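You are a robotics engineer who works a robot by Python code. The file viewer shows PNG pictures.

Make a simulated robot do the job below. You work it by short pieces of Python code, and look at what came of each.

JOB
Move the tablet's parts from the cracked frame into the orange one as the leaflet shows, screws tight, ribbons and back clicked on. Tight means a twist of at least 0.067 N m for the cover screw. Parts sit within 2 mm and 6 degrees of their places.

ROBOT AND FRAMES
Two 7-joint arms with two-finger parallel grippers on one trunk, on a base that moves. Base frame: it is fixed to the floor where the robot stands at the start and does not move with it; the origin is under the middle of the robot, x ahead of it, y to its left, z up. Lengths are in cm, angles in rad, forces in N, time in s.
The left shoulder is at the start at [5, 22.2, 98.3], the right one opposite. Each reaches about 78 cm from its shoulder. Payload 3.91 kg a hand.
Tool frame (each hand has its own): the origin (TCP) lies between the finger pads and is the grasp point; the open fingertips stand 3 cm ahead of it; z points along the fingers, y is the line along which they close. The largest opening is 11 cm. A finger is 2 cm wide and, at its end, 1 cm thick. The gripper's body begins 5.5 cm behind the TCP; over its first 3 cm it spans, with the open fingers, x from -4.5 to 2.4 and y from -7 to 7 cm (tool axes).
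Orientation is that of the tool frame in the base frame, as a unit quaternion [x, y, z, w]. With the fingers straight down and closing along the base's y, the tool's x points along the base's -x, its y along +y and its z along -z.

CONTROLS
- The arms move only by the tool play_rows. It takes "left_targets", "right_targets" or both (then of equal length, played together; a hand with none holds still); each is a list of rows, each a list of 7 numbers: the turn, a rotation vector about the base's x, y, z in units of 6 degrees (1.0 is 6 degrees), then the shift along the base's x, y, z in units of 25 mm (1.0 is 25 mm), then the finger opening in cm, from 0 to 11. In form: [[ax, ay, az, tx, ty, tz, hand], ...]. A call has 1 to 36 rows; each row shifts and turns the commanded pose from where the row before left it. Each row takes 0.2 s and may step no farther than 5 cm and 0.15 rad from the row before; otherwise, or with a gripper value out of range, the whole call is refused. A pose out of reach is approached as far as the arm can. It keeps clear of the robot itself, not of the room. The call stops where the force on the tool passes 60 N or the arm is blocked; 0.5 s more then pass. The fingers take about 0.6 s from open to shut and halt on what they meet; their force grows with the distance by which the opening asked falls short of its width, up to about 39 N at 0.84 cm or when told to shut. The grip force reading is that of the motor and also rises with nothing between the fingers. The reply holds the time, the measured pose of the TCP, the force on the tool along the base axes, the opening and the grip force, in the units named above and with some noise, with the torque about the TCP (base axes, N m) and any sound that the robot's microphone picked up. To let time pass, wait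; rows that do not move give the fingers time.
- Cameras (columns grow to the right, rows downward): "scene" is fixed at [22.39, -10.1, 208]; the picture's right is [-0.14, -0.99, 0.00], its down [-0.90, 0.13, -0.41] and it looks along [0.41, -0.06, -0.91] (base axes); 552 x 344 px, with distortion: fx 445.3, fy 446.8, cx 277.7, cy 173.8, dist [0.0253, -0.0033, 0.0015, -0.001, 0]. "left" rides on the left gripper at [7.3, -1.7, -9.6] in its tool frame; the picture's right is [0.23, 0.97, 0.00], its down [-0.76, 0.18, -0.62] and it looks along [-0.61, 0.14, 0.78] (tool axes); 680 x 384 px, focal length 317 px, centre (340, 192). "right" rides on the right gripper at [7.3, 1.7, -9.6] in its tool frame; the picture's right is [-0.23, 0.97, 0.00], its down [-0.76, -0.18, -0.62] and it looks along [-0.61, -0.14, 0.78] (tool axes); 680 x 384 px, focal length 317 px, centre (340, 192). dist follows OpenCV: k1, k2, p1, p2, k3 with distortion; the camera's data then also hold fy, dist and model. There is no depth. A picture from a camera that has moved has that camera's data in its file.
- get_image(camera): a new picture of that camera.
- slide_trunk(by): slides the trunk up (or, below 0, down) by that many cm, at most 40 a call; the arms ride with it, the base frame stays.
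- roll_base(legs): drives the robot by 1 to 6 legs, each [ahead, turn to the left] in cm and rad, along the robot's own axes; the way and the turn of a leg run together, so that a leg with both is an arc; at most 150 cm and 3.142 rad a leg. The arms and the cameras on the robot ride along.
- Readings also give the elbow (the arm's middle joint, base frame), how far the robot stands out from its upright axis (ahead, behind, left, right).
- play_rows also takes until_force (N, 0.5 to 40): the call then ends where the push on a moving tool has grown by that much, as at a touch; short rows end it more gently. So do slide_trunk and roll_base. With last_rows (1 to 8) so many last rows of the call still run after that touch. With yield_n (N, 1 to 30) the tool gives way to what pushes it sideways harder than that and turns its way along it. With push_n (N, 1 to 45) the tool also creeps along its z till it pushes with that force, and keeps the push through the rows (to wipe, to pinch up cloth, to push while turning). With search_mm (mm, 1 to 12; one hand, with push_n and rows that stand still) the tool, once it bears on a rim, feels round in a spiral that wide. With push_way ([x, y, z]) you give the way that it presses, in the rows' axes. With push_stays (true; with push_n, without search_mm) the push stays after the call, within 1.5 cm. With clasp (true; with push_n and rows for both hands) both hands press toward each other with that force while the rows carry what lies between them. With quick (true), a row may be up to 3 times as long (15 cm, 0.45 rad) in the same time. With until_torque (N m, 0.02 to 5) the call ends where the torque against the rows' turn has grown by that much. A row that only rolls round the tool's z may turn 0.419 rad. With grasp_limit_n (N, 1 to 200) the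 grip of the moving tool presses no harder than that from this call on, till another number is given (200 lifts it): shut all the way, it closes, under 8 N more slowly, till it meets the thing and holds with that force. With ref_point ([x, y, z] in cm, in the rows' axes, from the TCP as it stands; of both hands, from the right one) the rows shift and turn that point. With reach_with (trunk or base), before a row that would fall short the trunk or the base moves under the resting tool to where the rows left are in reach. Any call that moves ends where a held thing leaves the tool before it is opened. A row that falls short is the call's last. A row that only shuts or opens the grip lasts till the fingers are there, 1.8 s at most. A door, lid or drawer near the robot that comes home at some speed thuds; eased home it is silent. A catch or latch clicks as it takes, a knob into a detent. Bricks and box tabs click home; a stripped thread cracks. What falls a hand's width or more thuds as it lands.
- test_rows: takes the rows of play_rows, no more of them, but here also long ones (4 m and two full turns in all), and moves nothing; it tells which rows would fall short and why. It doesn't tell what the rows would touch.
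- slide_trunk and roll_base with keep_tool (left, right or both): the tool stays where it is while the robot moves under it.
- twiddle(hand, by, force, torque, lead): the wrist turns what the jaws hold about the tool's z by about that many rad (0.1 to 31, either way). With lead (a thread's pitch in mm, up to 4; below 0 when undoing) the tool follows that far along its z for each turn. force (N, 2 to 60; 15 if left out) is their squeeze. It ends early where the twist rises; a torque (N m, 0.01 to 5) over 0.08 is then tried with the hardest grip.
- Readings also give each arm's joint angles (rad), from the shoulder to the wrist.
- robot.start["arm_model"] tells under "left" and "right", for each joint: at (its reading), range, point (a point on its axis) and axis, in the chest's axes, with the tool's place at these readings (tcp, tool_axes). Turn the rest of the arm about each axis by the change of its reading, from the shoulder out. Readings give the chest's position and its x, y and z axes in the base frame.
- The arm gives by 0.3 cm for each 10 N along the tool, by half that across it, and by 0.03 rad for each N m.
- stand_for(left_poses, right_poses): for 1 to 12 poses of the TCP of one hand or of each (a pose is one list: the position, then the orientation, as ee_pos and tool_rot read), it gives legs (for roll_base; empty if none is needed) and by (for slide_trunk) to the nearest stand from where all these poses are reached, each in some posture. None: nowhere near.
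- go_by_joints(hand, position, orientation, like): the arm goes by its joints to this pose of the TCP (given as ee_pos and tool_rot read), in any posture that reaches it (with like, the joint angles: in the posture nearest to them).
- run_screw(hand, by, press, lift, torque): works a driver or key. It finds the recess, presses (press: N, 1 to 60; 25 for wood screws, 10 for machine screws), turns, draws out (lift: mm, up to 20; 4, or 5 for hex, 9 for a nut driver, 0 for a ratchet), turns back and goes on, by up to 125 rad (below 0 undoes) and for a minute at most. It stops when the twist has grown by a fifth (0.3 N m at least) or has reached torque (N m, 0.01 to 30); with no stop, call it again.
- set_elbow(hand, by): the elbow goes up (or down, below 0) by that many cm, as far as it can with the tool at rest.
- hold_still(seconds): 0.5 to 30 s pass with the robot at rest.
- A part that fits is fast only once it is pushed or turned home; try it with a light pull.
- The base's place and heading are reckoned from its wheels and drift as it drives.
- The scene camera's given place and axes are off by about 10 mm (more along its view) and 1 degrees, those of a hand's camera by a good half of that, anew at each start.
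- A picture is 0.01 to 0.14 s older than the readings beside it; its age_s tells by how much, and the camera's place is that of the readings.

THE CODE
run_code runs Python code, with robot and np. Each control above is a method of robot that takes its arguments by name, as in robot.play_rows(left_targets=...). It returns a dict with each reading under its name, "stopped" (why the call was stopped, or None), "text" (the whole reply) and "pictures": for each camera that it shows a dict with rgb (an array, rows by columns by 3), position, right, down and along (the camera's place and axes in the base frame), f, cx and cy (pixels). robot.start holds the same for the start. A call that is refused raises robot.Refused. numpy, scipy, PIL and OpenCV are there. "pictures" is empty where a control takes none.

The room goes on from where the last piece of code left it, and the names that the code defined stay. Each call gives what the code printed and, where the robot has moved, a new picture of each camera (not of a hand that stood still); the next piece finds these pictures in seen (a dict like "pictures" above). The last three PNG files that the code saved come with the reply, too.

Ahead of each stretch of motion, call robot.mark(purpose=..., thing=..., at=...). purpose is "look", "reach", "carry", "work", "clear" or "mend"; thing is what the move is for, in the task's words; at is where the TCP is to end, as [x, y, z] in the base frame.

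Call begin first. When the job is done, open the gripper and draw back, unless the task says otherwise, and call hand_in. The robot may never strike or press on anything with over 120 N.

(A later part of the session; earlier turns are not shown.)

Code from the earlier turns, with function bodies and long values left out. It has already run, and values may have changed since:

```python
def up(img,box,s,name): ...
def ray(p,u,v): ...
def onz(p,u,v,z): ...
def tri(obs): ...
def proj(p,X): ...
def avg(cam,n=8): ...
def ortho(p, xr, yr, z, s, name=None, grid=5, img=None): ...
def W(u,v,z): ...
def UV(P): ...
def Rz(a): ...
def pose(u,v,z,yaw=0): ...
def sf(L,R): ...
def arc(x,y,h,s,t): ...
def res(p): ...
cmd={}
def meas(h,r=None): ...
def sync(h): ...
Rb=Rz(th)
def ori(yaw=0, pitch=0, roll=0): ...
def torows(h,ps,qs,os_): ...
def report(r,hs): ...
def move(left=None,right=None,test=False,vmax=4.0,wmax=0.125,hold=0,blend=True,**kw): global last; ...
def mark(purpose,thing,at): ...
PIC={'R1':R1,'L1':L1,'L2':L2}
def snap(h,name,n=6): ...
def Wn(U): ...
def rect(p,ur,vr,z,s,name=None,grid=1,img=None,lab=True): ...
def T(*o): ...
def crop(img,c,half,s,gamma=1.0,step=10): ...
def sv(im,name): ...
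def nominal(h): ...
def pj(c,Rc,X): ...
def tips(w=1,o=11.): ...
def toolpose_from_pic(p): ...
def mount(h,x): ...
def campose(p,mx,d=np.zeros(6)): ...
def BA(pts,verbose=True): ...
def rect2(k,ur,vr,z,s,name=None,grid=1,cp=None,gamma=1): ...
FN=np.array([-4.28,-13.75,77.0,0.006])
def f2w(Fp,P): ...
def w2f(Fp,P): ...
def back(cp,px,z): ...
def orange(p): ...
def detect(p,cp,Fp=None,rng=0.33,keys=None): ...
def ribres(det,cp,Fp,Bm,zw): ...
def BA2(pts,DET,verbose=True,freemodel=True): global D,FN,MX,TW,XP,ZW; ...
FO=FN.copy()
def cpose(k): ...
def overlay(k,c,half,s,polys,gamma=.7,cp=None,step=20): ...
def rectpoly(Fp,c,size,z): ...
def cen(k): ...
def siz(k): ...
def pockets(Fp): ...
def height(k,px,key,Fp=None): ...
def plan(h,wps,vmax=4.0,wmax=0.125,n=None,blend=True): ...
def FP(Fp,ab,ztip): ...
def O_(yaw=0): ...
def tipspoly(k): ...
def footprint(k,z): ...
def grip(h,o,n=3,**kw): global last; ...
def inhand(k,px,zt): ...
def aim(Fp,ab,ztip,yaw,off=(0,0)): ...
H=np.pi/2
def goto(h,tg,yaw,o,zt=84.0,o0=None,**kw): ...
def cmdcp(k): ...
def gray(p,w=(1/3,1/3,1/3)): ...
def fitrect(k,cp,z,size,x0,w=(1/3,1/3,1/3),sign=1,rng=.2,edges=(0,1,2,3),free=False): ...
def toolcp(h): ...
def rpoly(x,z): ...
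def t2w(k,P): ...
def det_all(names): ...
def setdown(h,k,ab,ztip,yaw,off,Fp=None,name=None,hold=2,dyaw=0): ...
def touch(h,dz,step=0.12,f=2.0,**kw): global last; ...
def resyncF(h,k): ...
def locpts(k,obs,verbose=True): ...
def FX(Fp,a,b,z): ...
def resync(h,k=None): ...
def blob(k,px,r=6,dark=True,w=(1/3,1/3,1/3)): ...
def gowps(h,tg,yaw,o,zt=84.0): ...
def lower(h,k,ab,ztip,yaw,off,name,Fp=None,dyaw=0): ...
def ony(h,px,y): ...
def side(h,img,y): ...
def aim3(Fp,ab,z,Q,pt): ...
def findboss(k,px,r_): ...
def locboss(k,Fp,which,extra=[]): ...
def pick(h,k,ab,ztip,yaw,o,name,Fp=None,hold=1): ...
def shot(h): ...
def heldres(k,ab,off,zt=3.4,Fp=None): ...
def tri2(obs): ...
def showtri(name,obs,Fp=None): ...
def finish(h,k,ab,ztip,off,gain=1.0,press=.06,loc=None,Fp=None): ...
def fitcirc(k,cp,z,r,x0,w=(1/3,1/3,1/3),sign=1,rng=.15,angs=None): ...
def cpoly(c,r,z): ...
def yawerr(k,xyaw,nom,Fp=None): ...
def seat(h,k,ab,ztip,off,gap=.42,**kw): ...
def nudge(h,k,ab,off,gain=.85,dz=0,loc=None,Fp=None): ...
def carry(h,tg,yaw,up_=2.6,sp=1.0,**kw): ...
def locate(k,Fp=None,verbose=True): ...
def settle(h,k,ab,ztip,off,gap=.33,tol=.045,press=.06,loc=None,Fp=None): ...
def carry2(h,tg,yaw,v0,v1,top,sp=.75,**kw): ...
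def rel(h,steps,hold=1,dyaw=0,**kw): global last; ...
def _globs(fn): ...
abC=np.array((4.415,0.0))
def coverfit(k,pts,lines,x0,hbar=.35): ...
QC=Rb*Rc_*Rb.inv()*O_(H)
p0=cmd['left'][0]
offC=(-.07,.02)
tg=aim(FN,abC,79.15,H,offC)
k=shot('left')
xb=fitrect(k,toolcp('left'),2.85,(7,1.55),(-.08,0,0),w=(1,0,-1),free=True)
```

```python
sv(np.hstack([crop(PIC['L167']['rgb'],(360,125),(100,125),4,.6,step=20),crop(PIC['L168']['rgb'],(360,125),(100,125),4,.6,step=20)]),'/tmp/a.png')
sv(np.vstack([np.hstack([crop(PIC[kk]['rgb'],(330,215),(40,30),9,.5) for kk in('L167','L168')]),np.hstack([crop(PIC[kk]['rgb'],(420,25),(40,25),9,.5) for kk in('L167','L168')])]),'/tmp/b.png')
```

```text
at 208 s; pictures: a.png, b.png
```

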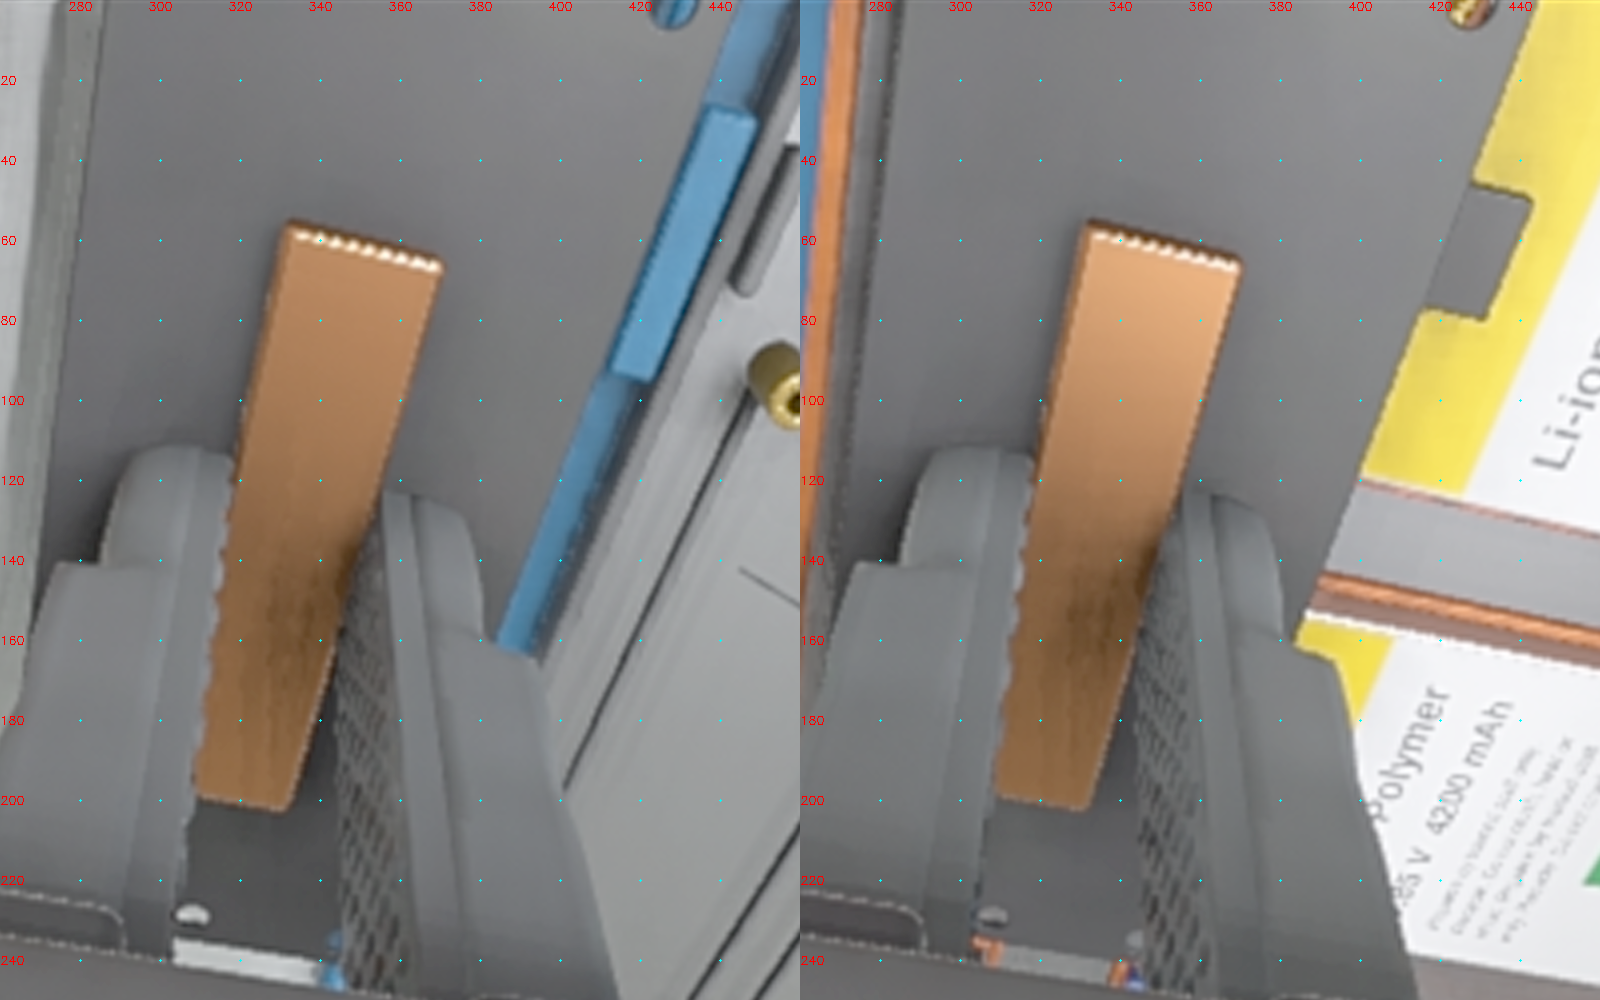

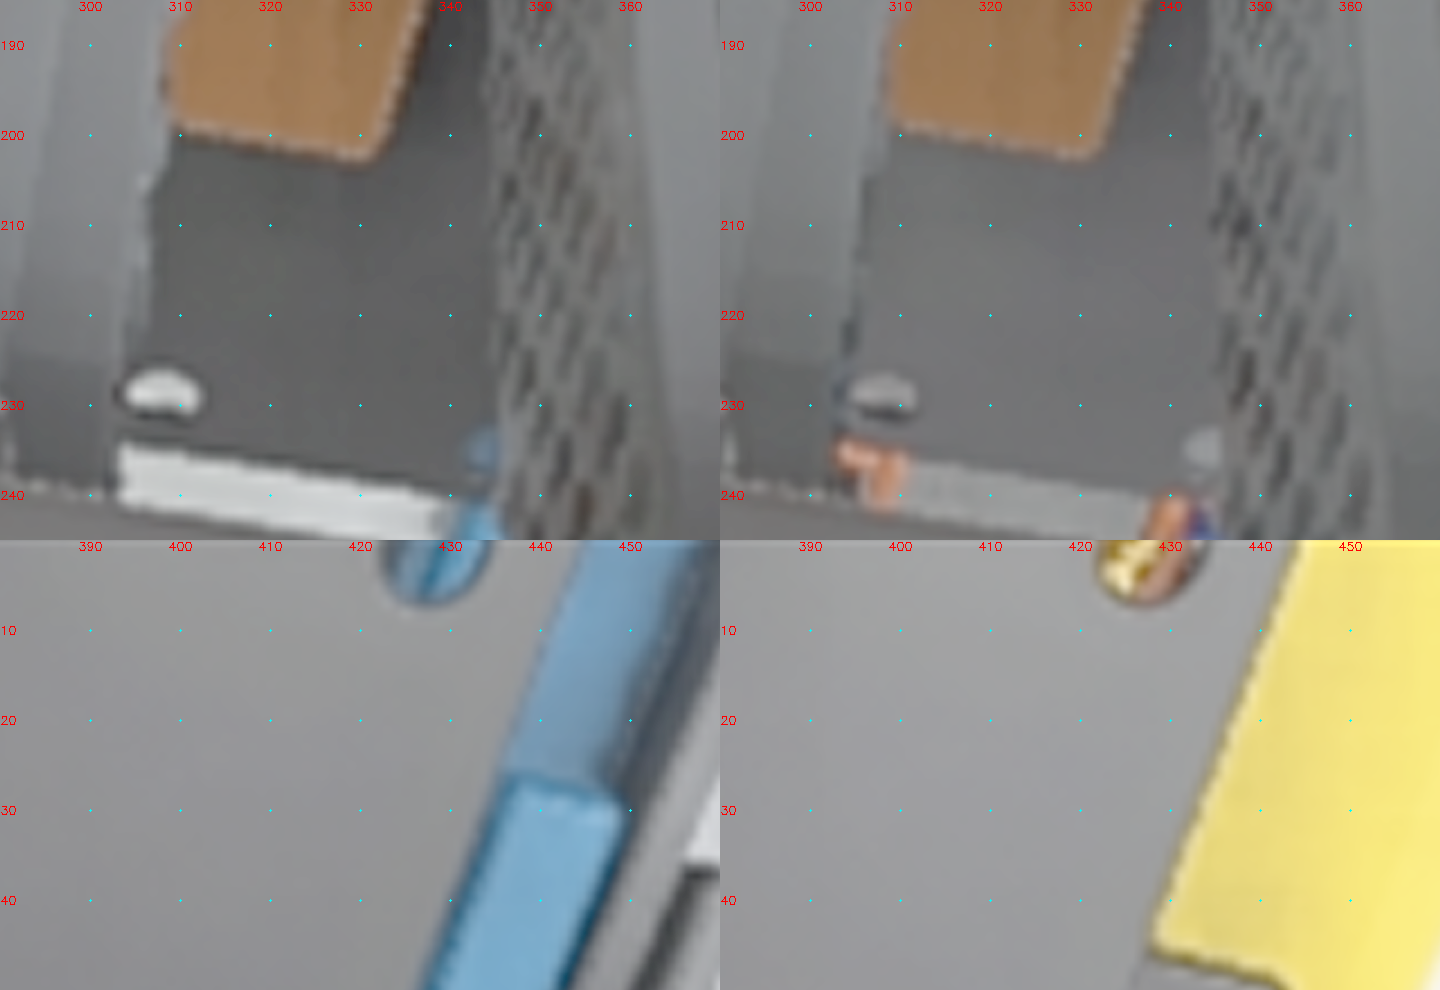

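```python
cp=toolcp('left')
hf=back(cp,(308.0,229.1),3.22)[0];hn=back(cp,(427.8,.6),3.22)[0];print(hf,hn)
print(w2f(FN,t2w(k,hf)),w2f(FN,t2w(k,hn)))
for nm,P_ in(('bar far',(-6.07,.02+.024,3.2)),('bar near',(5.93,.02-.024,3.2))): print(nm,w2f(FN,t2w(k,np.array(P_))))
# pins as seen earlier in the new frame
for kk in('R149','R146','R142'):
    Fp=FO if kk=='R142' else FN
    print(kk,pj(*cpose(kk),FX(Fp,4.415,6.0,78.3)))
sv(overlay('R149',(285,15),(30,20),16,[(cpoly(FX(FN,4.415,6.0,0)[:2],.3,77.85),(0,255,0)),(cpoly(FX(FN,4.415,6.0,0)[:2],.12,78.2),(255,0,0))]),'/tmp/a.png')
```

```text
[-6.104 -0.047  3.22 ] [5.891 2.143 3.22 ]
[[4.402 6.008 1.969]] [[ 2.283 -5.999  1.922]]
bar far [[4.311 5.973 1.989]]
bar near [[ 4.43  -6.026  1.943]]
R149 [[281.918  10.781]]
R146 [[285.325   3.303]]
R142 [[285.898   5.412]]
at 208 s; pictures: a.png
```

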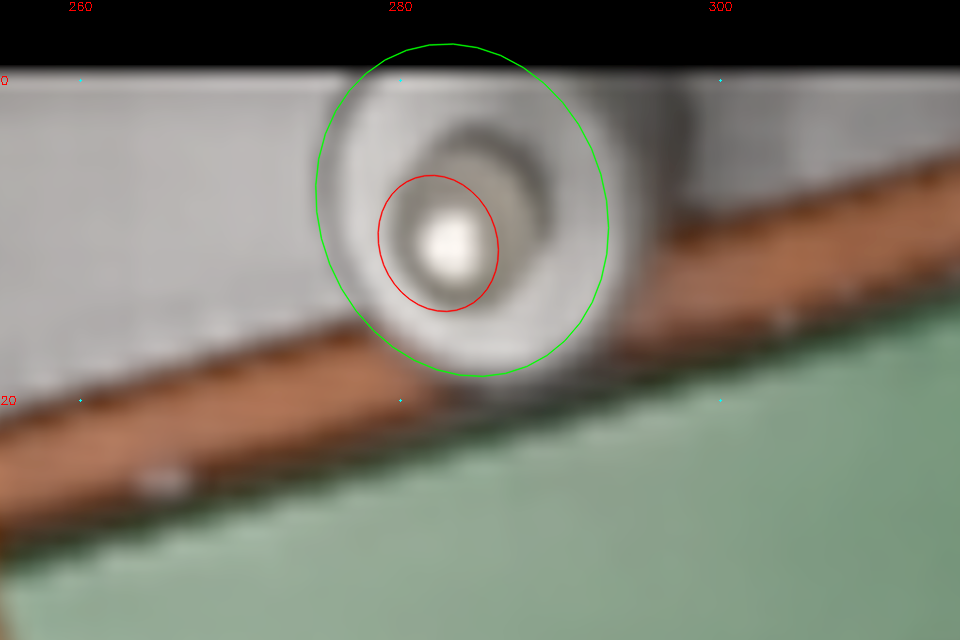

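```python
resync('left',k)
r=touch('left',1.2,step=.15,f=3.0)
k=shot('left');locate(k)
print(w2f(FN,t2w(k,hf)),w2f(FN,t2w(k,hn)))
sv(np.hstack([crop(PIC[k]['rgb'],(330,225),(40,25),9,.5),crop(PIC[k]['rgb'],(420,25),(40,25),9,.5)]),'/tmp/b.png')
```

```text
t=210.1 stop=stopped in row 7 (left hand): the force on the tool changed by as much as was asked; the commanded pose now lies on the row's line, as far along as the tool got
 left uvz=[ -0.073 -13.823  81.53 ] err=[-0.178  0.026  0.56 ] rerr=[ 0.003  0.    -0.   ] F=[ 0.2 -0.  -0.3] T=[-0.07 -0.02  0.  ] op=1.47 g=26.7 j=[ 1.86 -0.24 -1.83  1.28 -1.2   1.36 -0.14]
  >> left joints allow a turn about the tool's z of: [2.793, -3.142]
  >> stopped in row 7 (left hand): the force on the tool changed by as much as was asked; the commanded pose now lies on the row's line, as far along as the tool got
L169 n 87 rms 0.0055 d [ 0.116 -0.049 -0.037 -0.    -0.     0.003] sd [0.013 0.01  0.02 ] 
  tcp [  0.109 -13.855  81.494] minus cmd [ 0.004 -0.007 -0.036] rot [ 0.003 -0.     0.005]
[[4.408 5.999 1.289]] [[ 2.283 -6.007  1.251]]
at 210 s; pictures: scene, left, b.png
```

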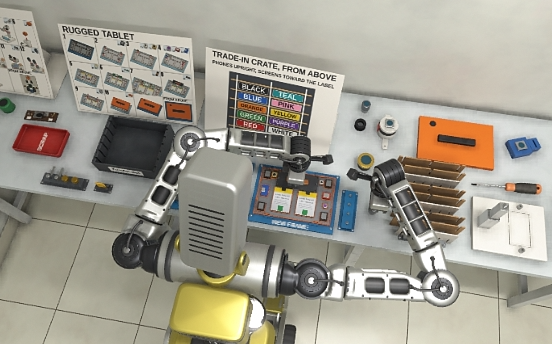

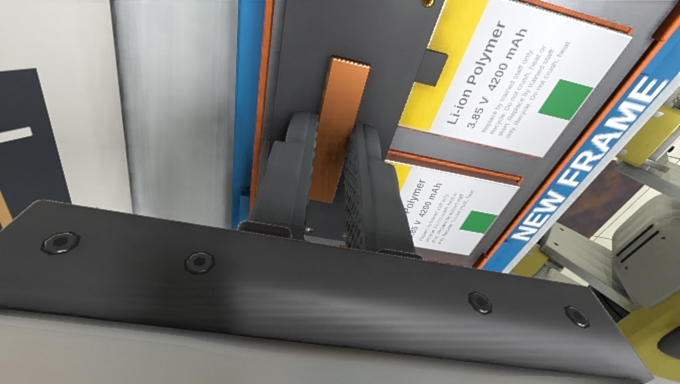

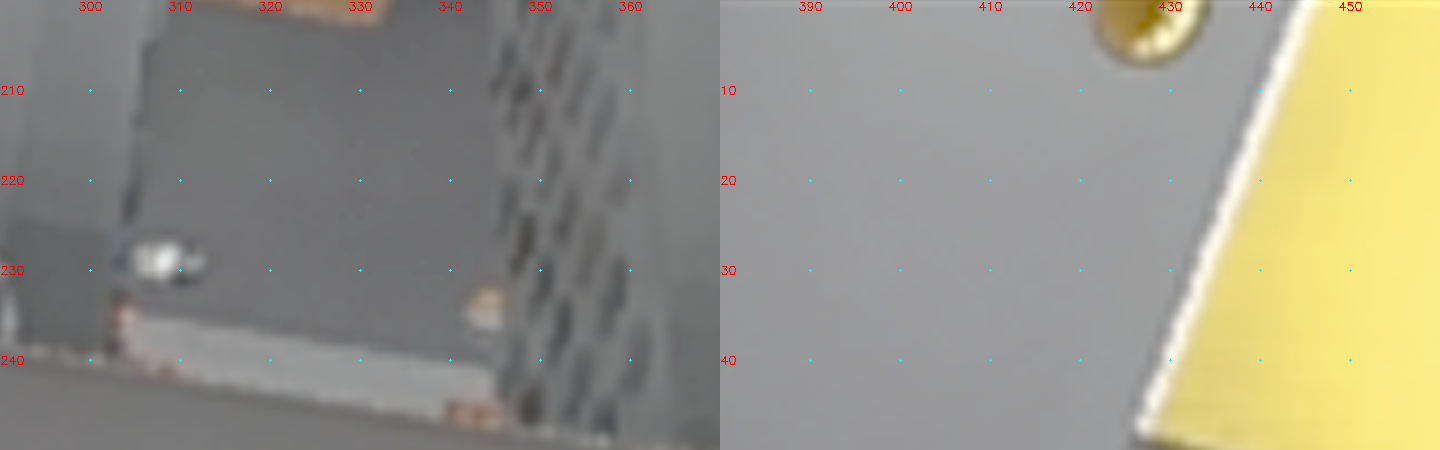

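```python
sv(np.vstack([np.hstack([crop(PIC[kk]['rgb'],(325,228),(30,15),12,.5),crop(PIC[kk]['rgb'],(430,15),(30,15),12,.5)]) for kk in('L13','L169')]),'/tmp/b.png')
sv(np.hstack([PIC['L13']['rgb'],PIC['L169']['rgb']]),'/tmp/a.png')
```

```text
at 210 s; pictures: b.png, a.png
```

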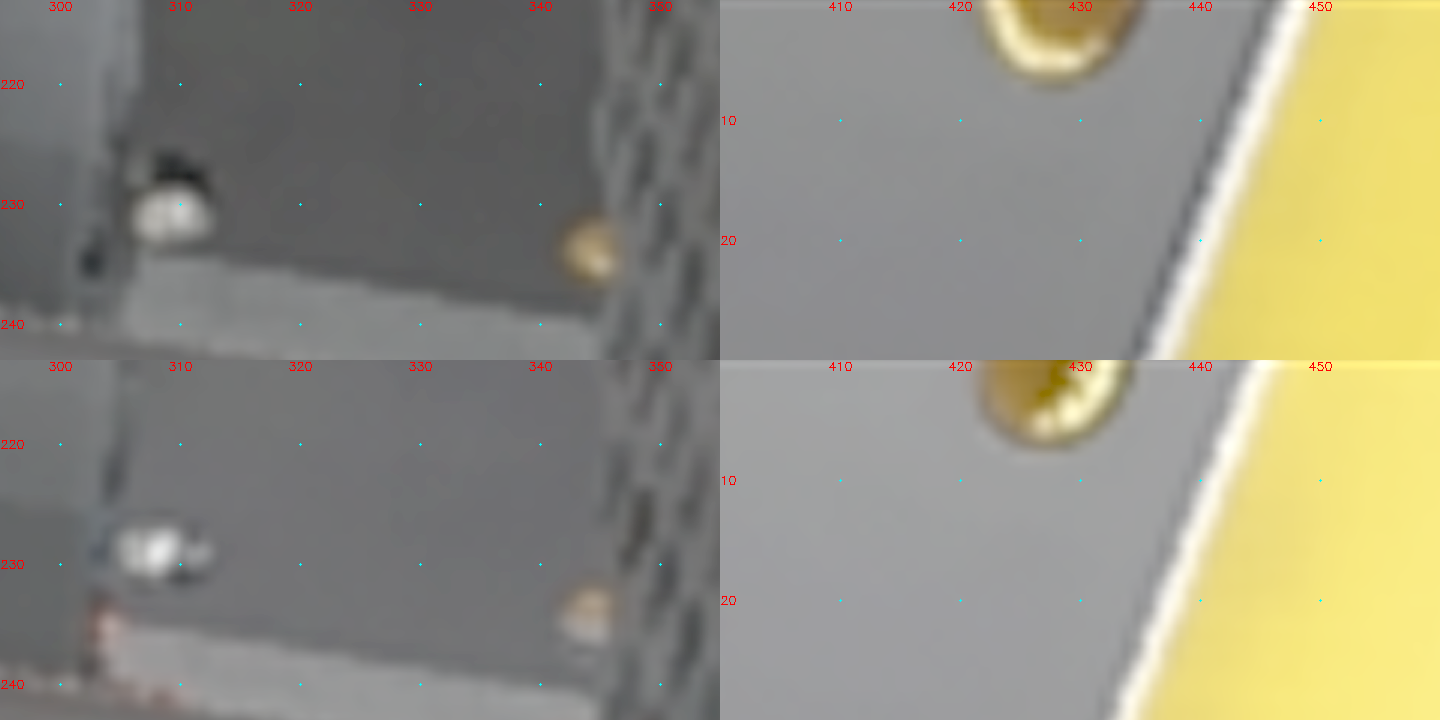

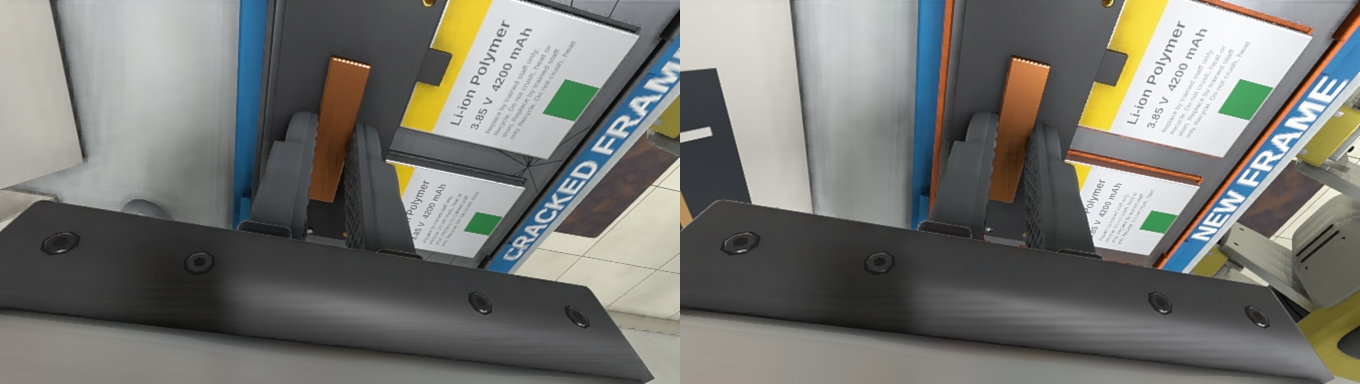

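```python
resync('left',k)
mark('work','cover',aim(FN,abC,78.2,H,offC))
r=touch('left',.6,step=.075,f=5.0)
k=shot('left');locate(k)
print(w2f(FN,t2w(k,hf)),w2f(FN,t2w(k,hn)))
sv(np.vstack([np.hstack([crop(PIC[kk]['rgb'],(325,228),(30,15),12,.5),crop(PIC[kk]['rgb'],(430,15),(30,15),12,.5)]) for kk in('L13',k)]),'/tmp/b.png')
```

```text
t=211.7 stop=stopped in row 5 (left hand): the force on the tool changed by as much as was asked; the commanded pose now lies on the row's line, as far along as the tool got
 left uvz=[ -0.023 -13.88   81.43 ] err=[-0.132 -0.025  0.536] rerr=[-0.003  0.002  0.002] F=[ 0.6  0.4 -0.9] T=[ 0.01 -0.03 -0.01] op=1.47 g=25.8 j=[ 1.86 -0.23 -1.83  1.28 -1.2   1.35 -0.14]
  >> left joints allow a turn about the tool's z of: [2.793, -3.142]
  >> stopped in row 5 (left hand): the force on the tool changed by as much as was asked; the commanded pose now lies on the row's line, as far along as the tool got
L170 n 88 rms 0.0055 d [ 0.086 -0.04  -0.075 -0.    -0.001  0.001] sd [0.013 0.009 0.02 ] 
  tcp [  0.114 -13.863  81.376] minus cmd [ 0.005 -0.008 -0.054] rot [-0.003  0.001  0.004]
[[4.419 5.971 1.133]] [[ 2.275 -6.032  1.173]]
at 212 s; pictures: scene, b.png
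```

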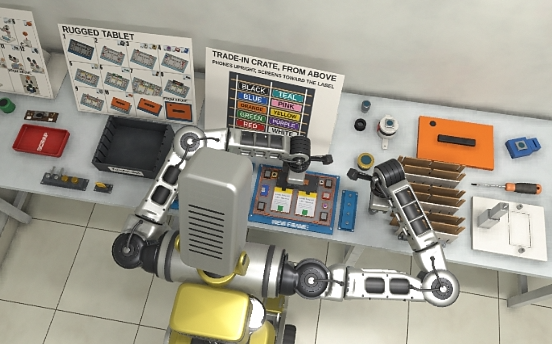

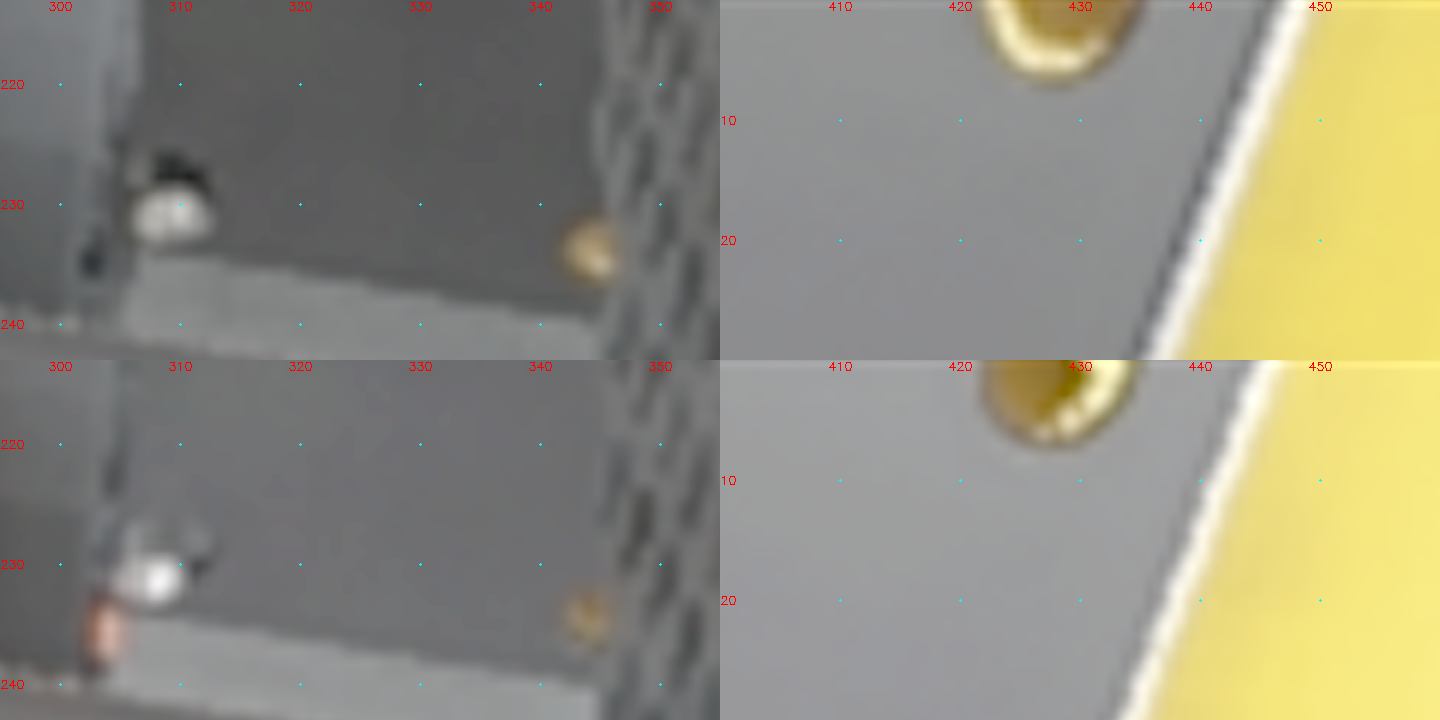

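```python
ims=[]
for kk in('R4','R7','R8','R12','R115','R122','R3','R132'):
    cp_=cpose(kk);px=pj(*cp_,np.array([[u_,-30.7,77.9] for u_ in(-11,-8,-5,-2)]));print(kk,px.round(0).tolist())
sv(crop(PIC['R4']['rgb'],(400,110),(150,90),4,.8,step=20),'/tmp/a.png')
sv(crop(PIC['R122']['rgb'],(340,200),(150,90),4,.8,step=20),'/tmp/b.png')
sv(crop(PIC['R12']['rgb'],(290,200),(150,90),4,.8,step=20),'/tmp/c.png')
```

```text
R4 [[320.0, 77.0], [333.0, 123.0], [343.0, 161.0], [353.0, 193.0]]
R7 [[185.0, 151.0], [215.0, 198.0], [239.0, 235.0], [259.0, 266.0]]
R8 [[174.0, 160.0], [207.0, 207.0], [233.0, 246.0], [254.0, 277.0]]
R12 [[178.0, 285.0], [221.0, 278.0], [266.0, 270.0], [314.0, 263.0]]
R115 [[240.0, 278.0], [286.0, 270.0], [334.0, 262.0], [384.0, 254.0]]
R122 [[291.0, 270.0], [339.0, 263.0], [390.0, 254.0], [443.0, 246.0]]
R3 [[118.0, 102.0], [145.0, 140.0], [168.0, 172.0], [188.0, 200.0]]
R132 [[14.0, 136.0], [67.0, 190.0], [109.0, 232.0], [143.0, 267.0]]
at 212 s; pictures: a.png, b.png, c.png
```

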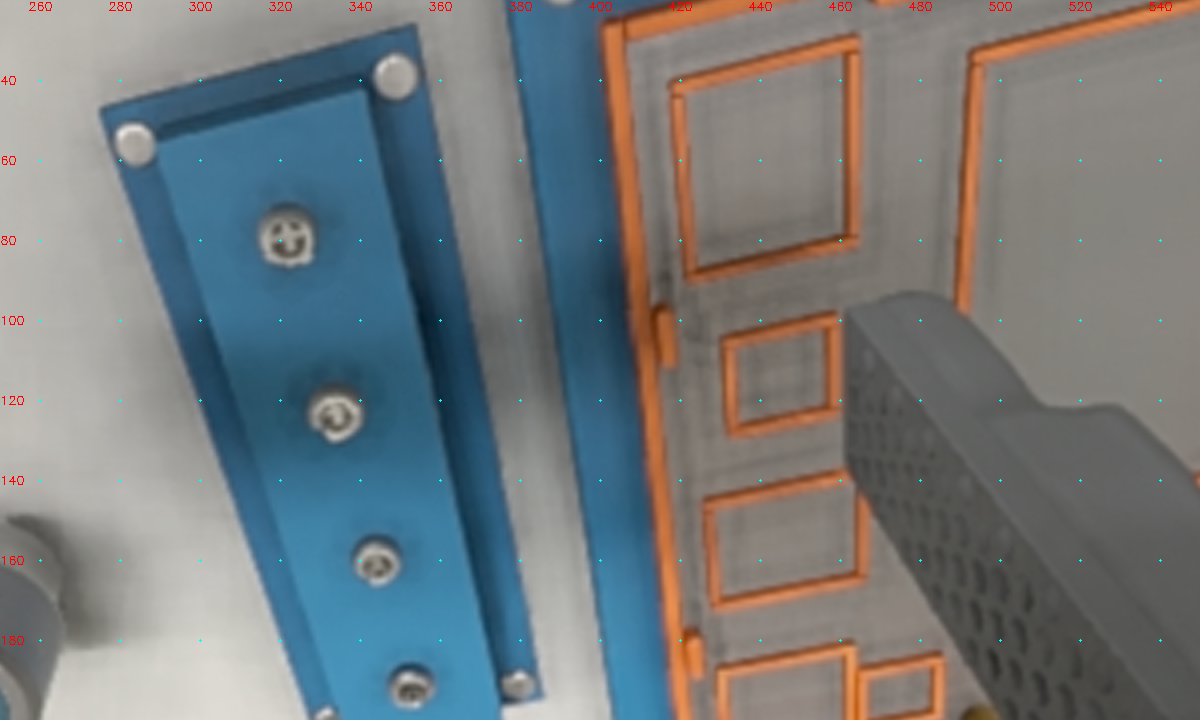

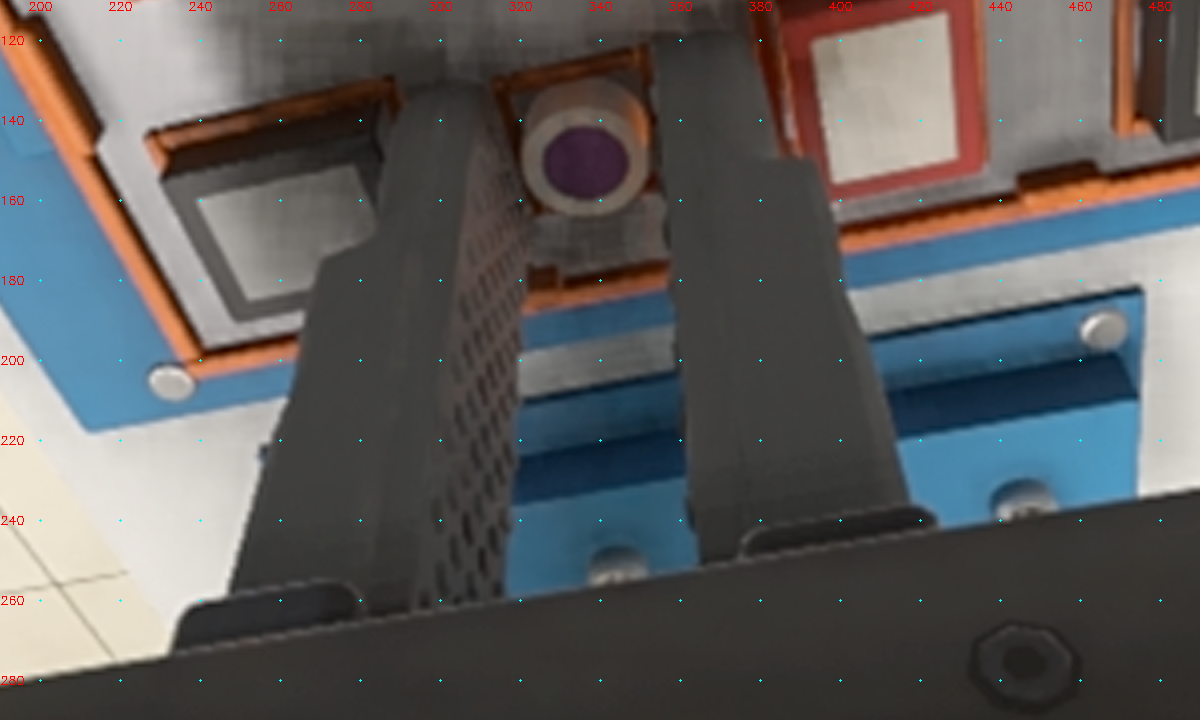

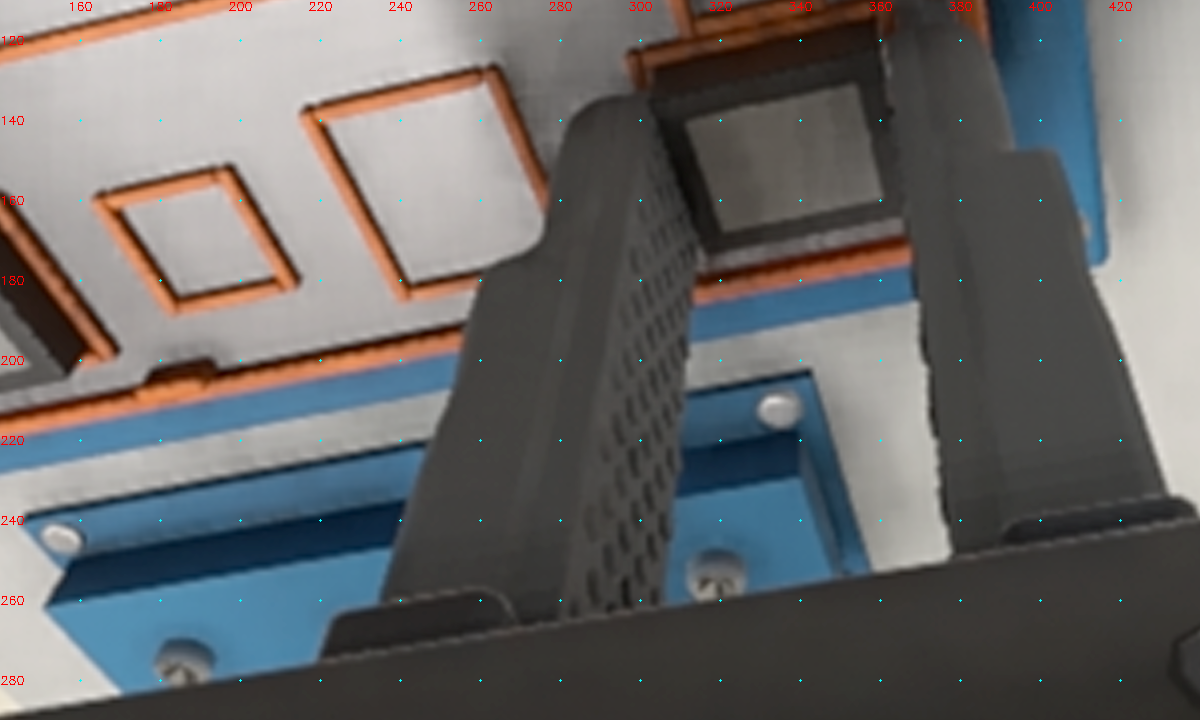

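```python
tiles=[]
for kk,idx in(('R4',(0,1,2,3)),('R8',(0,1,2,3)),('R132',(0,1,2,3)),('R3',(0,1,2,3))):
    row=[]
    for i in idx:
        px=pj(*cpose(kk),np.array([[(-11,-8,-5,-2)[i],-30.7,77.6]]))[0]
        row.append(crop(PIC[kk]['rgb'],px,(18,14),10,.8,step=5))
    tiles.append(np.hstack(row))
sv(np.vstack(tiles),'/tmp/a.png')
```

```text
at 212 s; pictures: a.png
```

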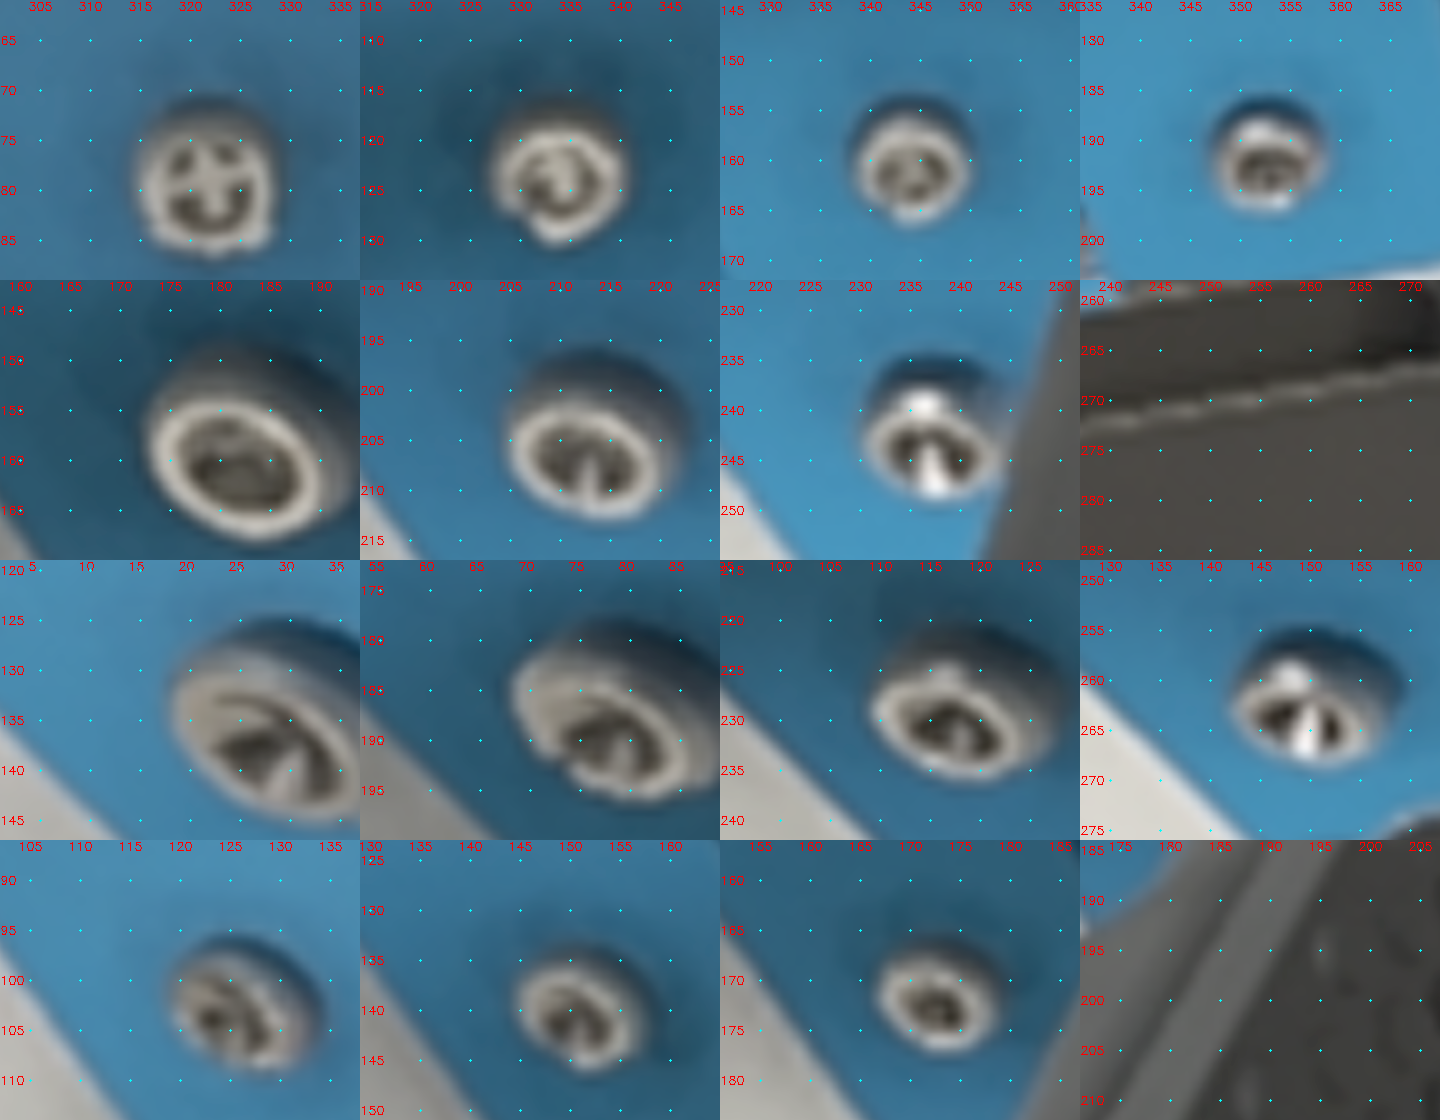

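```python
obsS=[[('R4',322.0,79.6),('R8',181.8,161.0),('R132',28.0,138.3),('R3',125.3,103.8)],
      [('R4',334.2,123.7),('R8',212.5,207.0),('R132',77.8,190.3),('R3',150.7,141.0)],
      [('R4',344.2,161.3),('R8',236.8,244.2),('R132',116.8,231.0),('R3',172.5,172.6)],
      [('R4',353.0,193.0),('R132',149.0,264.3),('R12',319.2,256.0),('R122',446.2,238.8)]]
SCR=[]
for o_ in obsS:
    X_,e_=tri2(o_);print(X_,round(e_,3));SCR.append(X_)
sv(np.vstack([np.hstack([crop(PIC[kk]['rgb'],(325,228),(30,15),12,.5),crop(PIC[kk]['rgb'],(430,10),(30,15),12,.5)]) for kk in('L12','L13',k)]),'/tmp/b.png')
```

```text
[-10.679 -30.66   77.517] 0.026
[ -7.683 -30.677  77.514] 0.031
[ -4.683 -30.715  77.502] 0.019
[ -1.67  -30.721  77.457] 0.039
at 212 s; pictures: b.png
```

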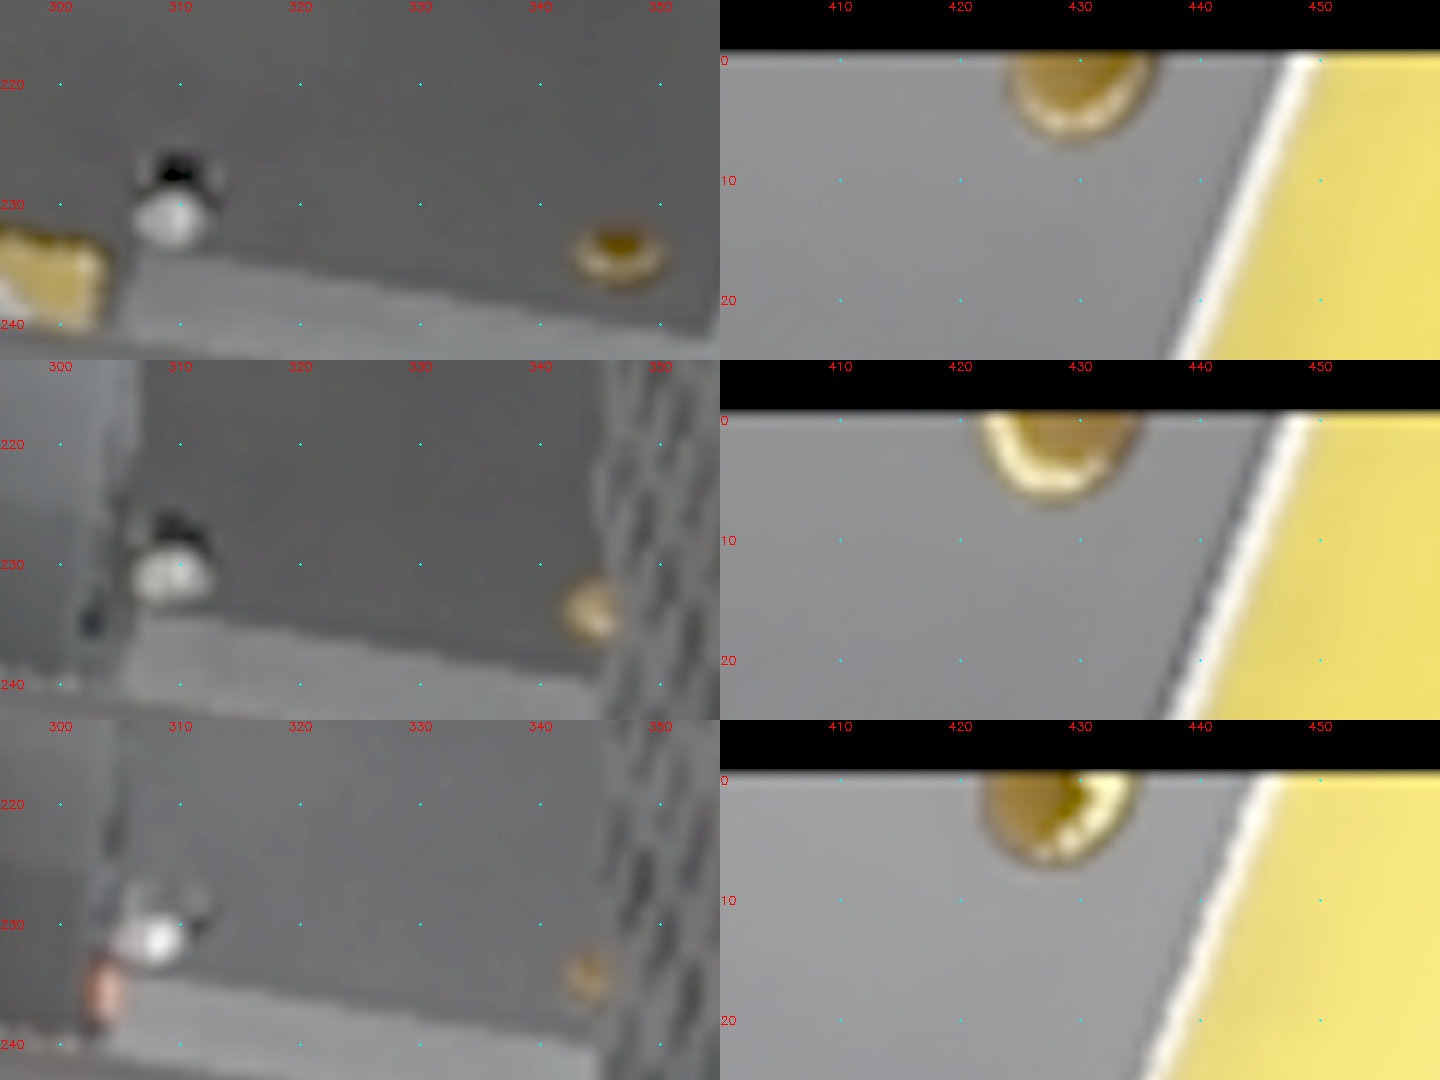

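```python
resync('left',k)
rel('left',[(.015,0,0),(.015,0,0)],hold=1,dyaw=.004)
k=shot('left');locate(k)
print(w2f(FN,t2w(k,hf)),w2f(FN,t2w(k,hn)))
sv(np.vstack([np.hstack([crop(PIC[kk]['rgb'],(325,228),(30,15),12,.5),crop(PIC[kk]['rgb'],(430,10),(30,15),12,.5)]) for kk in('L12',k)]),'/tmp/b.png')
```

```text
t=212.3 stop=None
 left uvz=[ -0.023 -13.88   81.45 ] err=[-0.168 -0.017  0.074] rerr=[-0.003  0.002 -0.002] F=[-0.3 -0.1 -0.7] T=[-0.   -0.03  0.  ] op=1.47 g=26.0 j=[ 1.86 -0.23 -1.83  1.28 -1.2   1.35 -0.14]
  >> left joints allow a turn about the tool's z of: [2.793, -3.142]
L171 n 88 rms 0.0056 d [ 0.089 -0.039 -0.073 -0.    -0.001  0.001] sd [0.013 0.009 0.02 ] 
  tcp [  0.115 -13.863  81.396] minus cmd [-0.029 -0.     0.019] rot [-0.003  0.001 -0.   ]
[[4.419 5.971 1.152]] [[ 2.277 -6.032  1.192]]
at 212 s; pictures: scene, b.png
```

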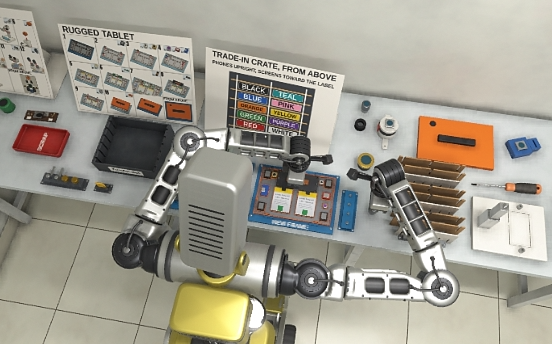

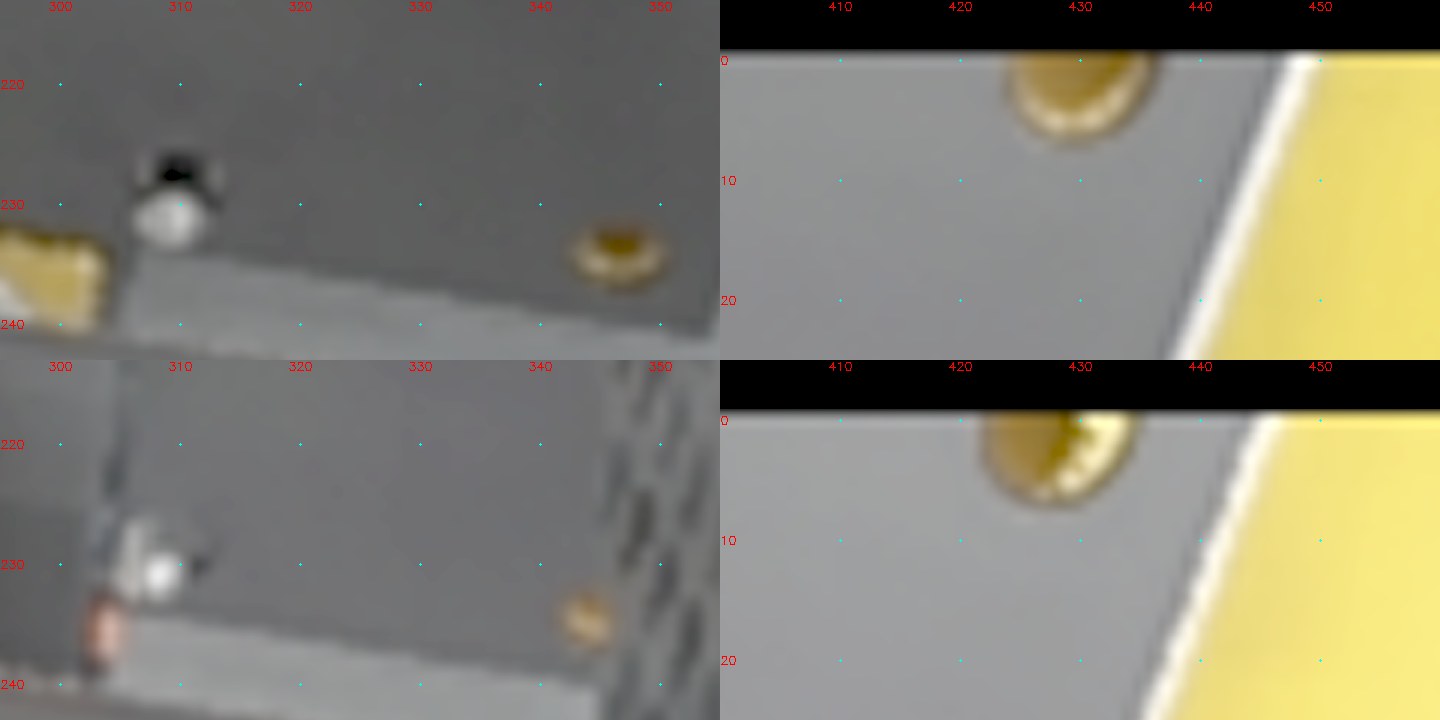

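```python
rel('left',[(.015,0,-.04),(0,0,-.05)],hold=1,dyaw=.001)
k=shot('left');locate(k)
print(w2f(FN,t2w(k,hf)),w2f(FN,t2w(k,hn)))
sv(np.vstack([np.hstack([crop(PIC[kk]['rgb'],(325,228),(30,15),12,.5),crop(PIC[kk]['rgb'],(430,10),(30,15),12,.5)]) for kk in('L12',k)]),'/tmp/b.png')
```

```text
t=213.3 stop=None
 left uvz=[  0.021 -13.856  81.43 ] err=[-0.138  0.007  0.144] rerr=[ 0.002  0.003 -0.001] F=[1.5 1.  1.3] T=[-0.07 -0.03  0.01] op=1.47 g=26.2 j=[ 1.85 -0.23 -1.83  1.27 -1.2   1.36 -0.14]
  >> left joints allow a turn about the tool's z of: [2.793, -3.142]
L172 n 86 rms 0.0054 d [ 0.08  -0.004 -0.08  -0.004 -0.001  0.   ] sd [0.013 0.01  0.021] 
  tcp [  0.168 -13.825  81.35 ] minus cmd [0.008 0.038 0.064] rot [-0.004  0.003 -0.001]
[[4.464 6.008 1.104]] [[ 2.327 -5.996  1.152]]
at 213 s; pictures: scene, b.png
```

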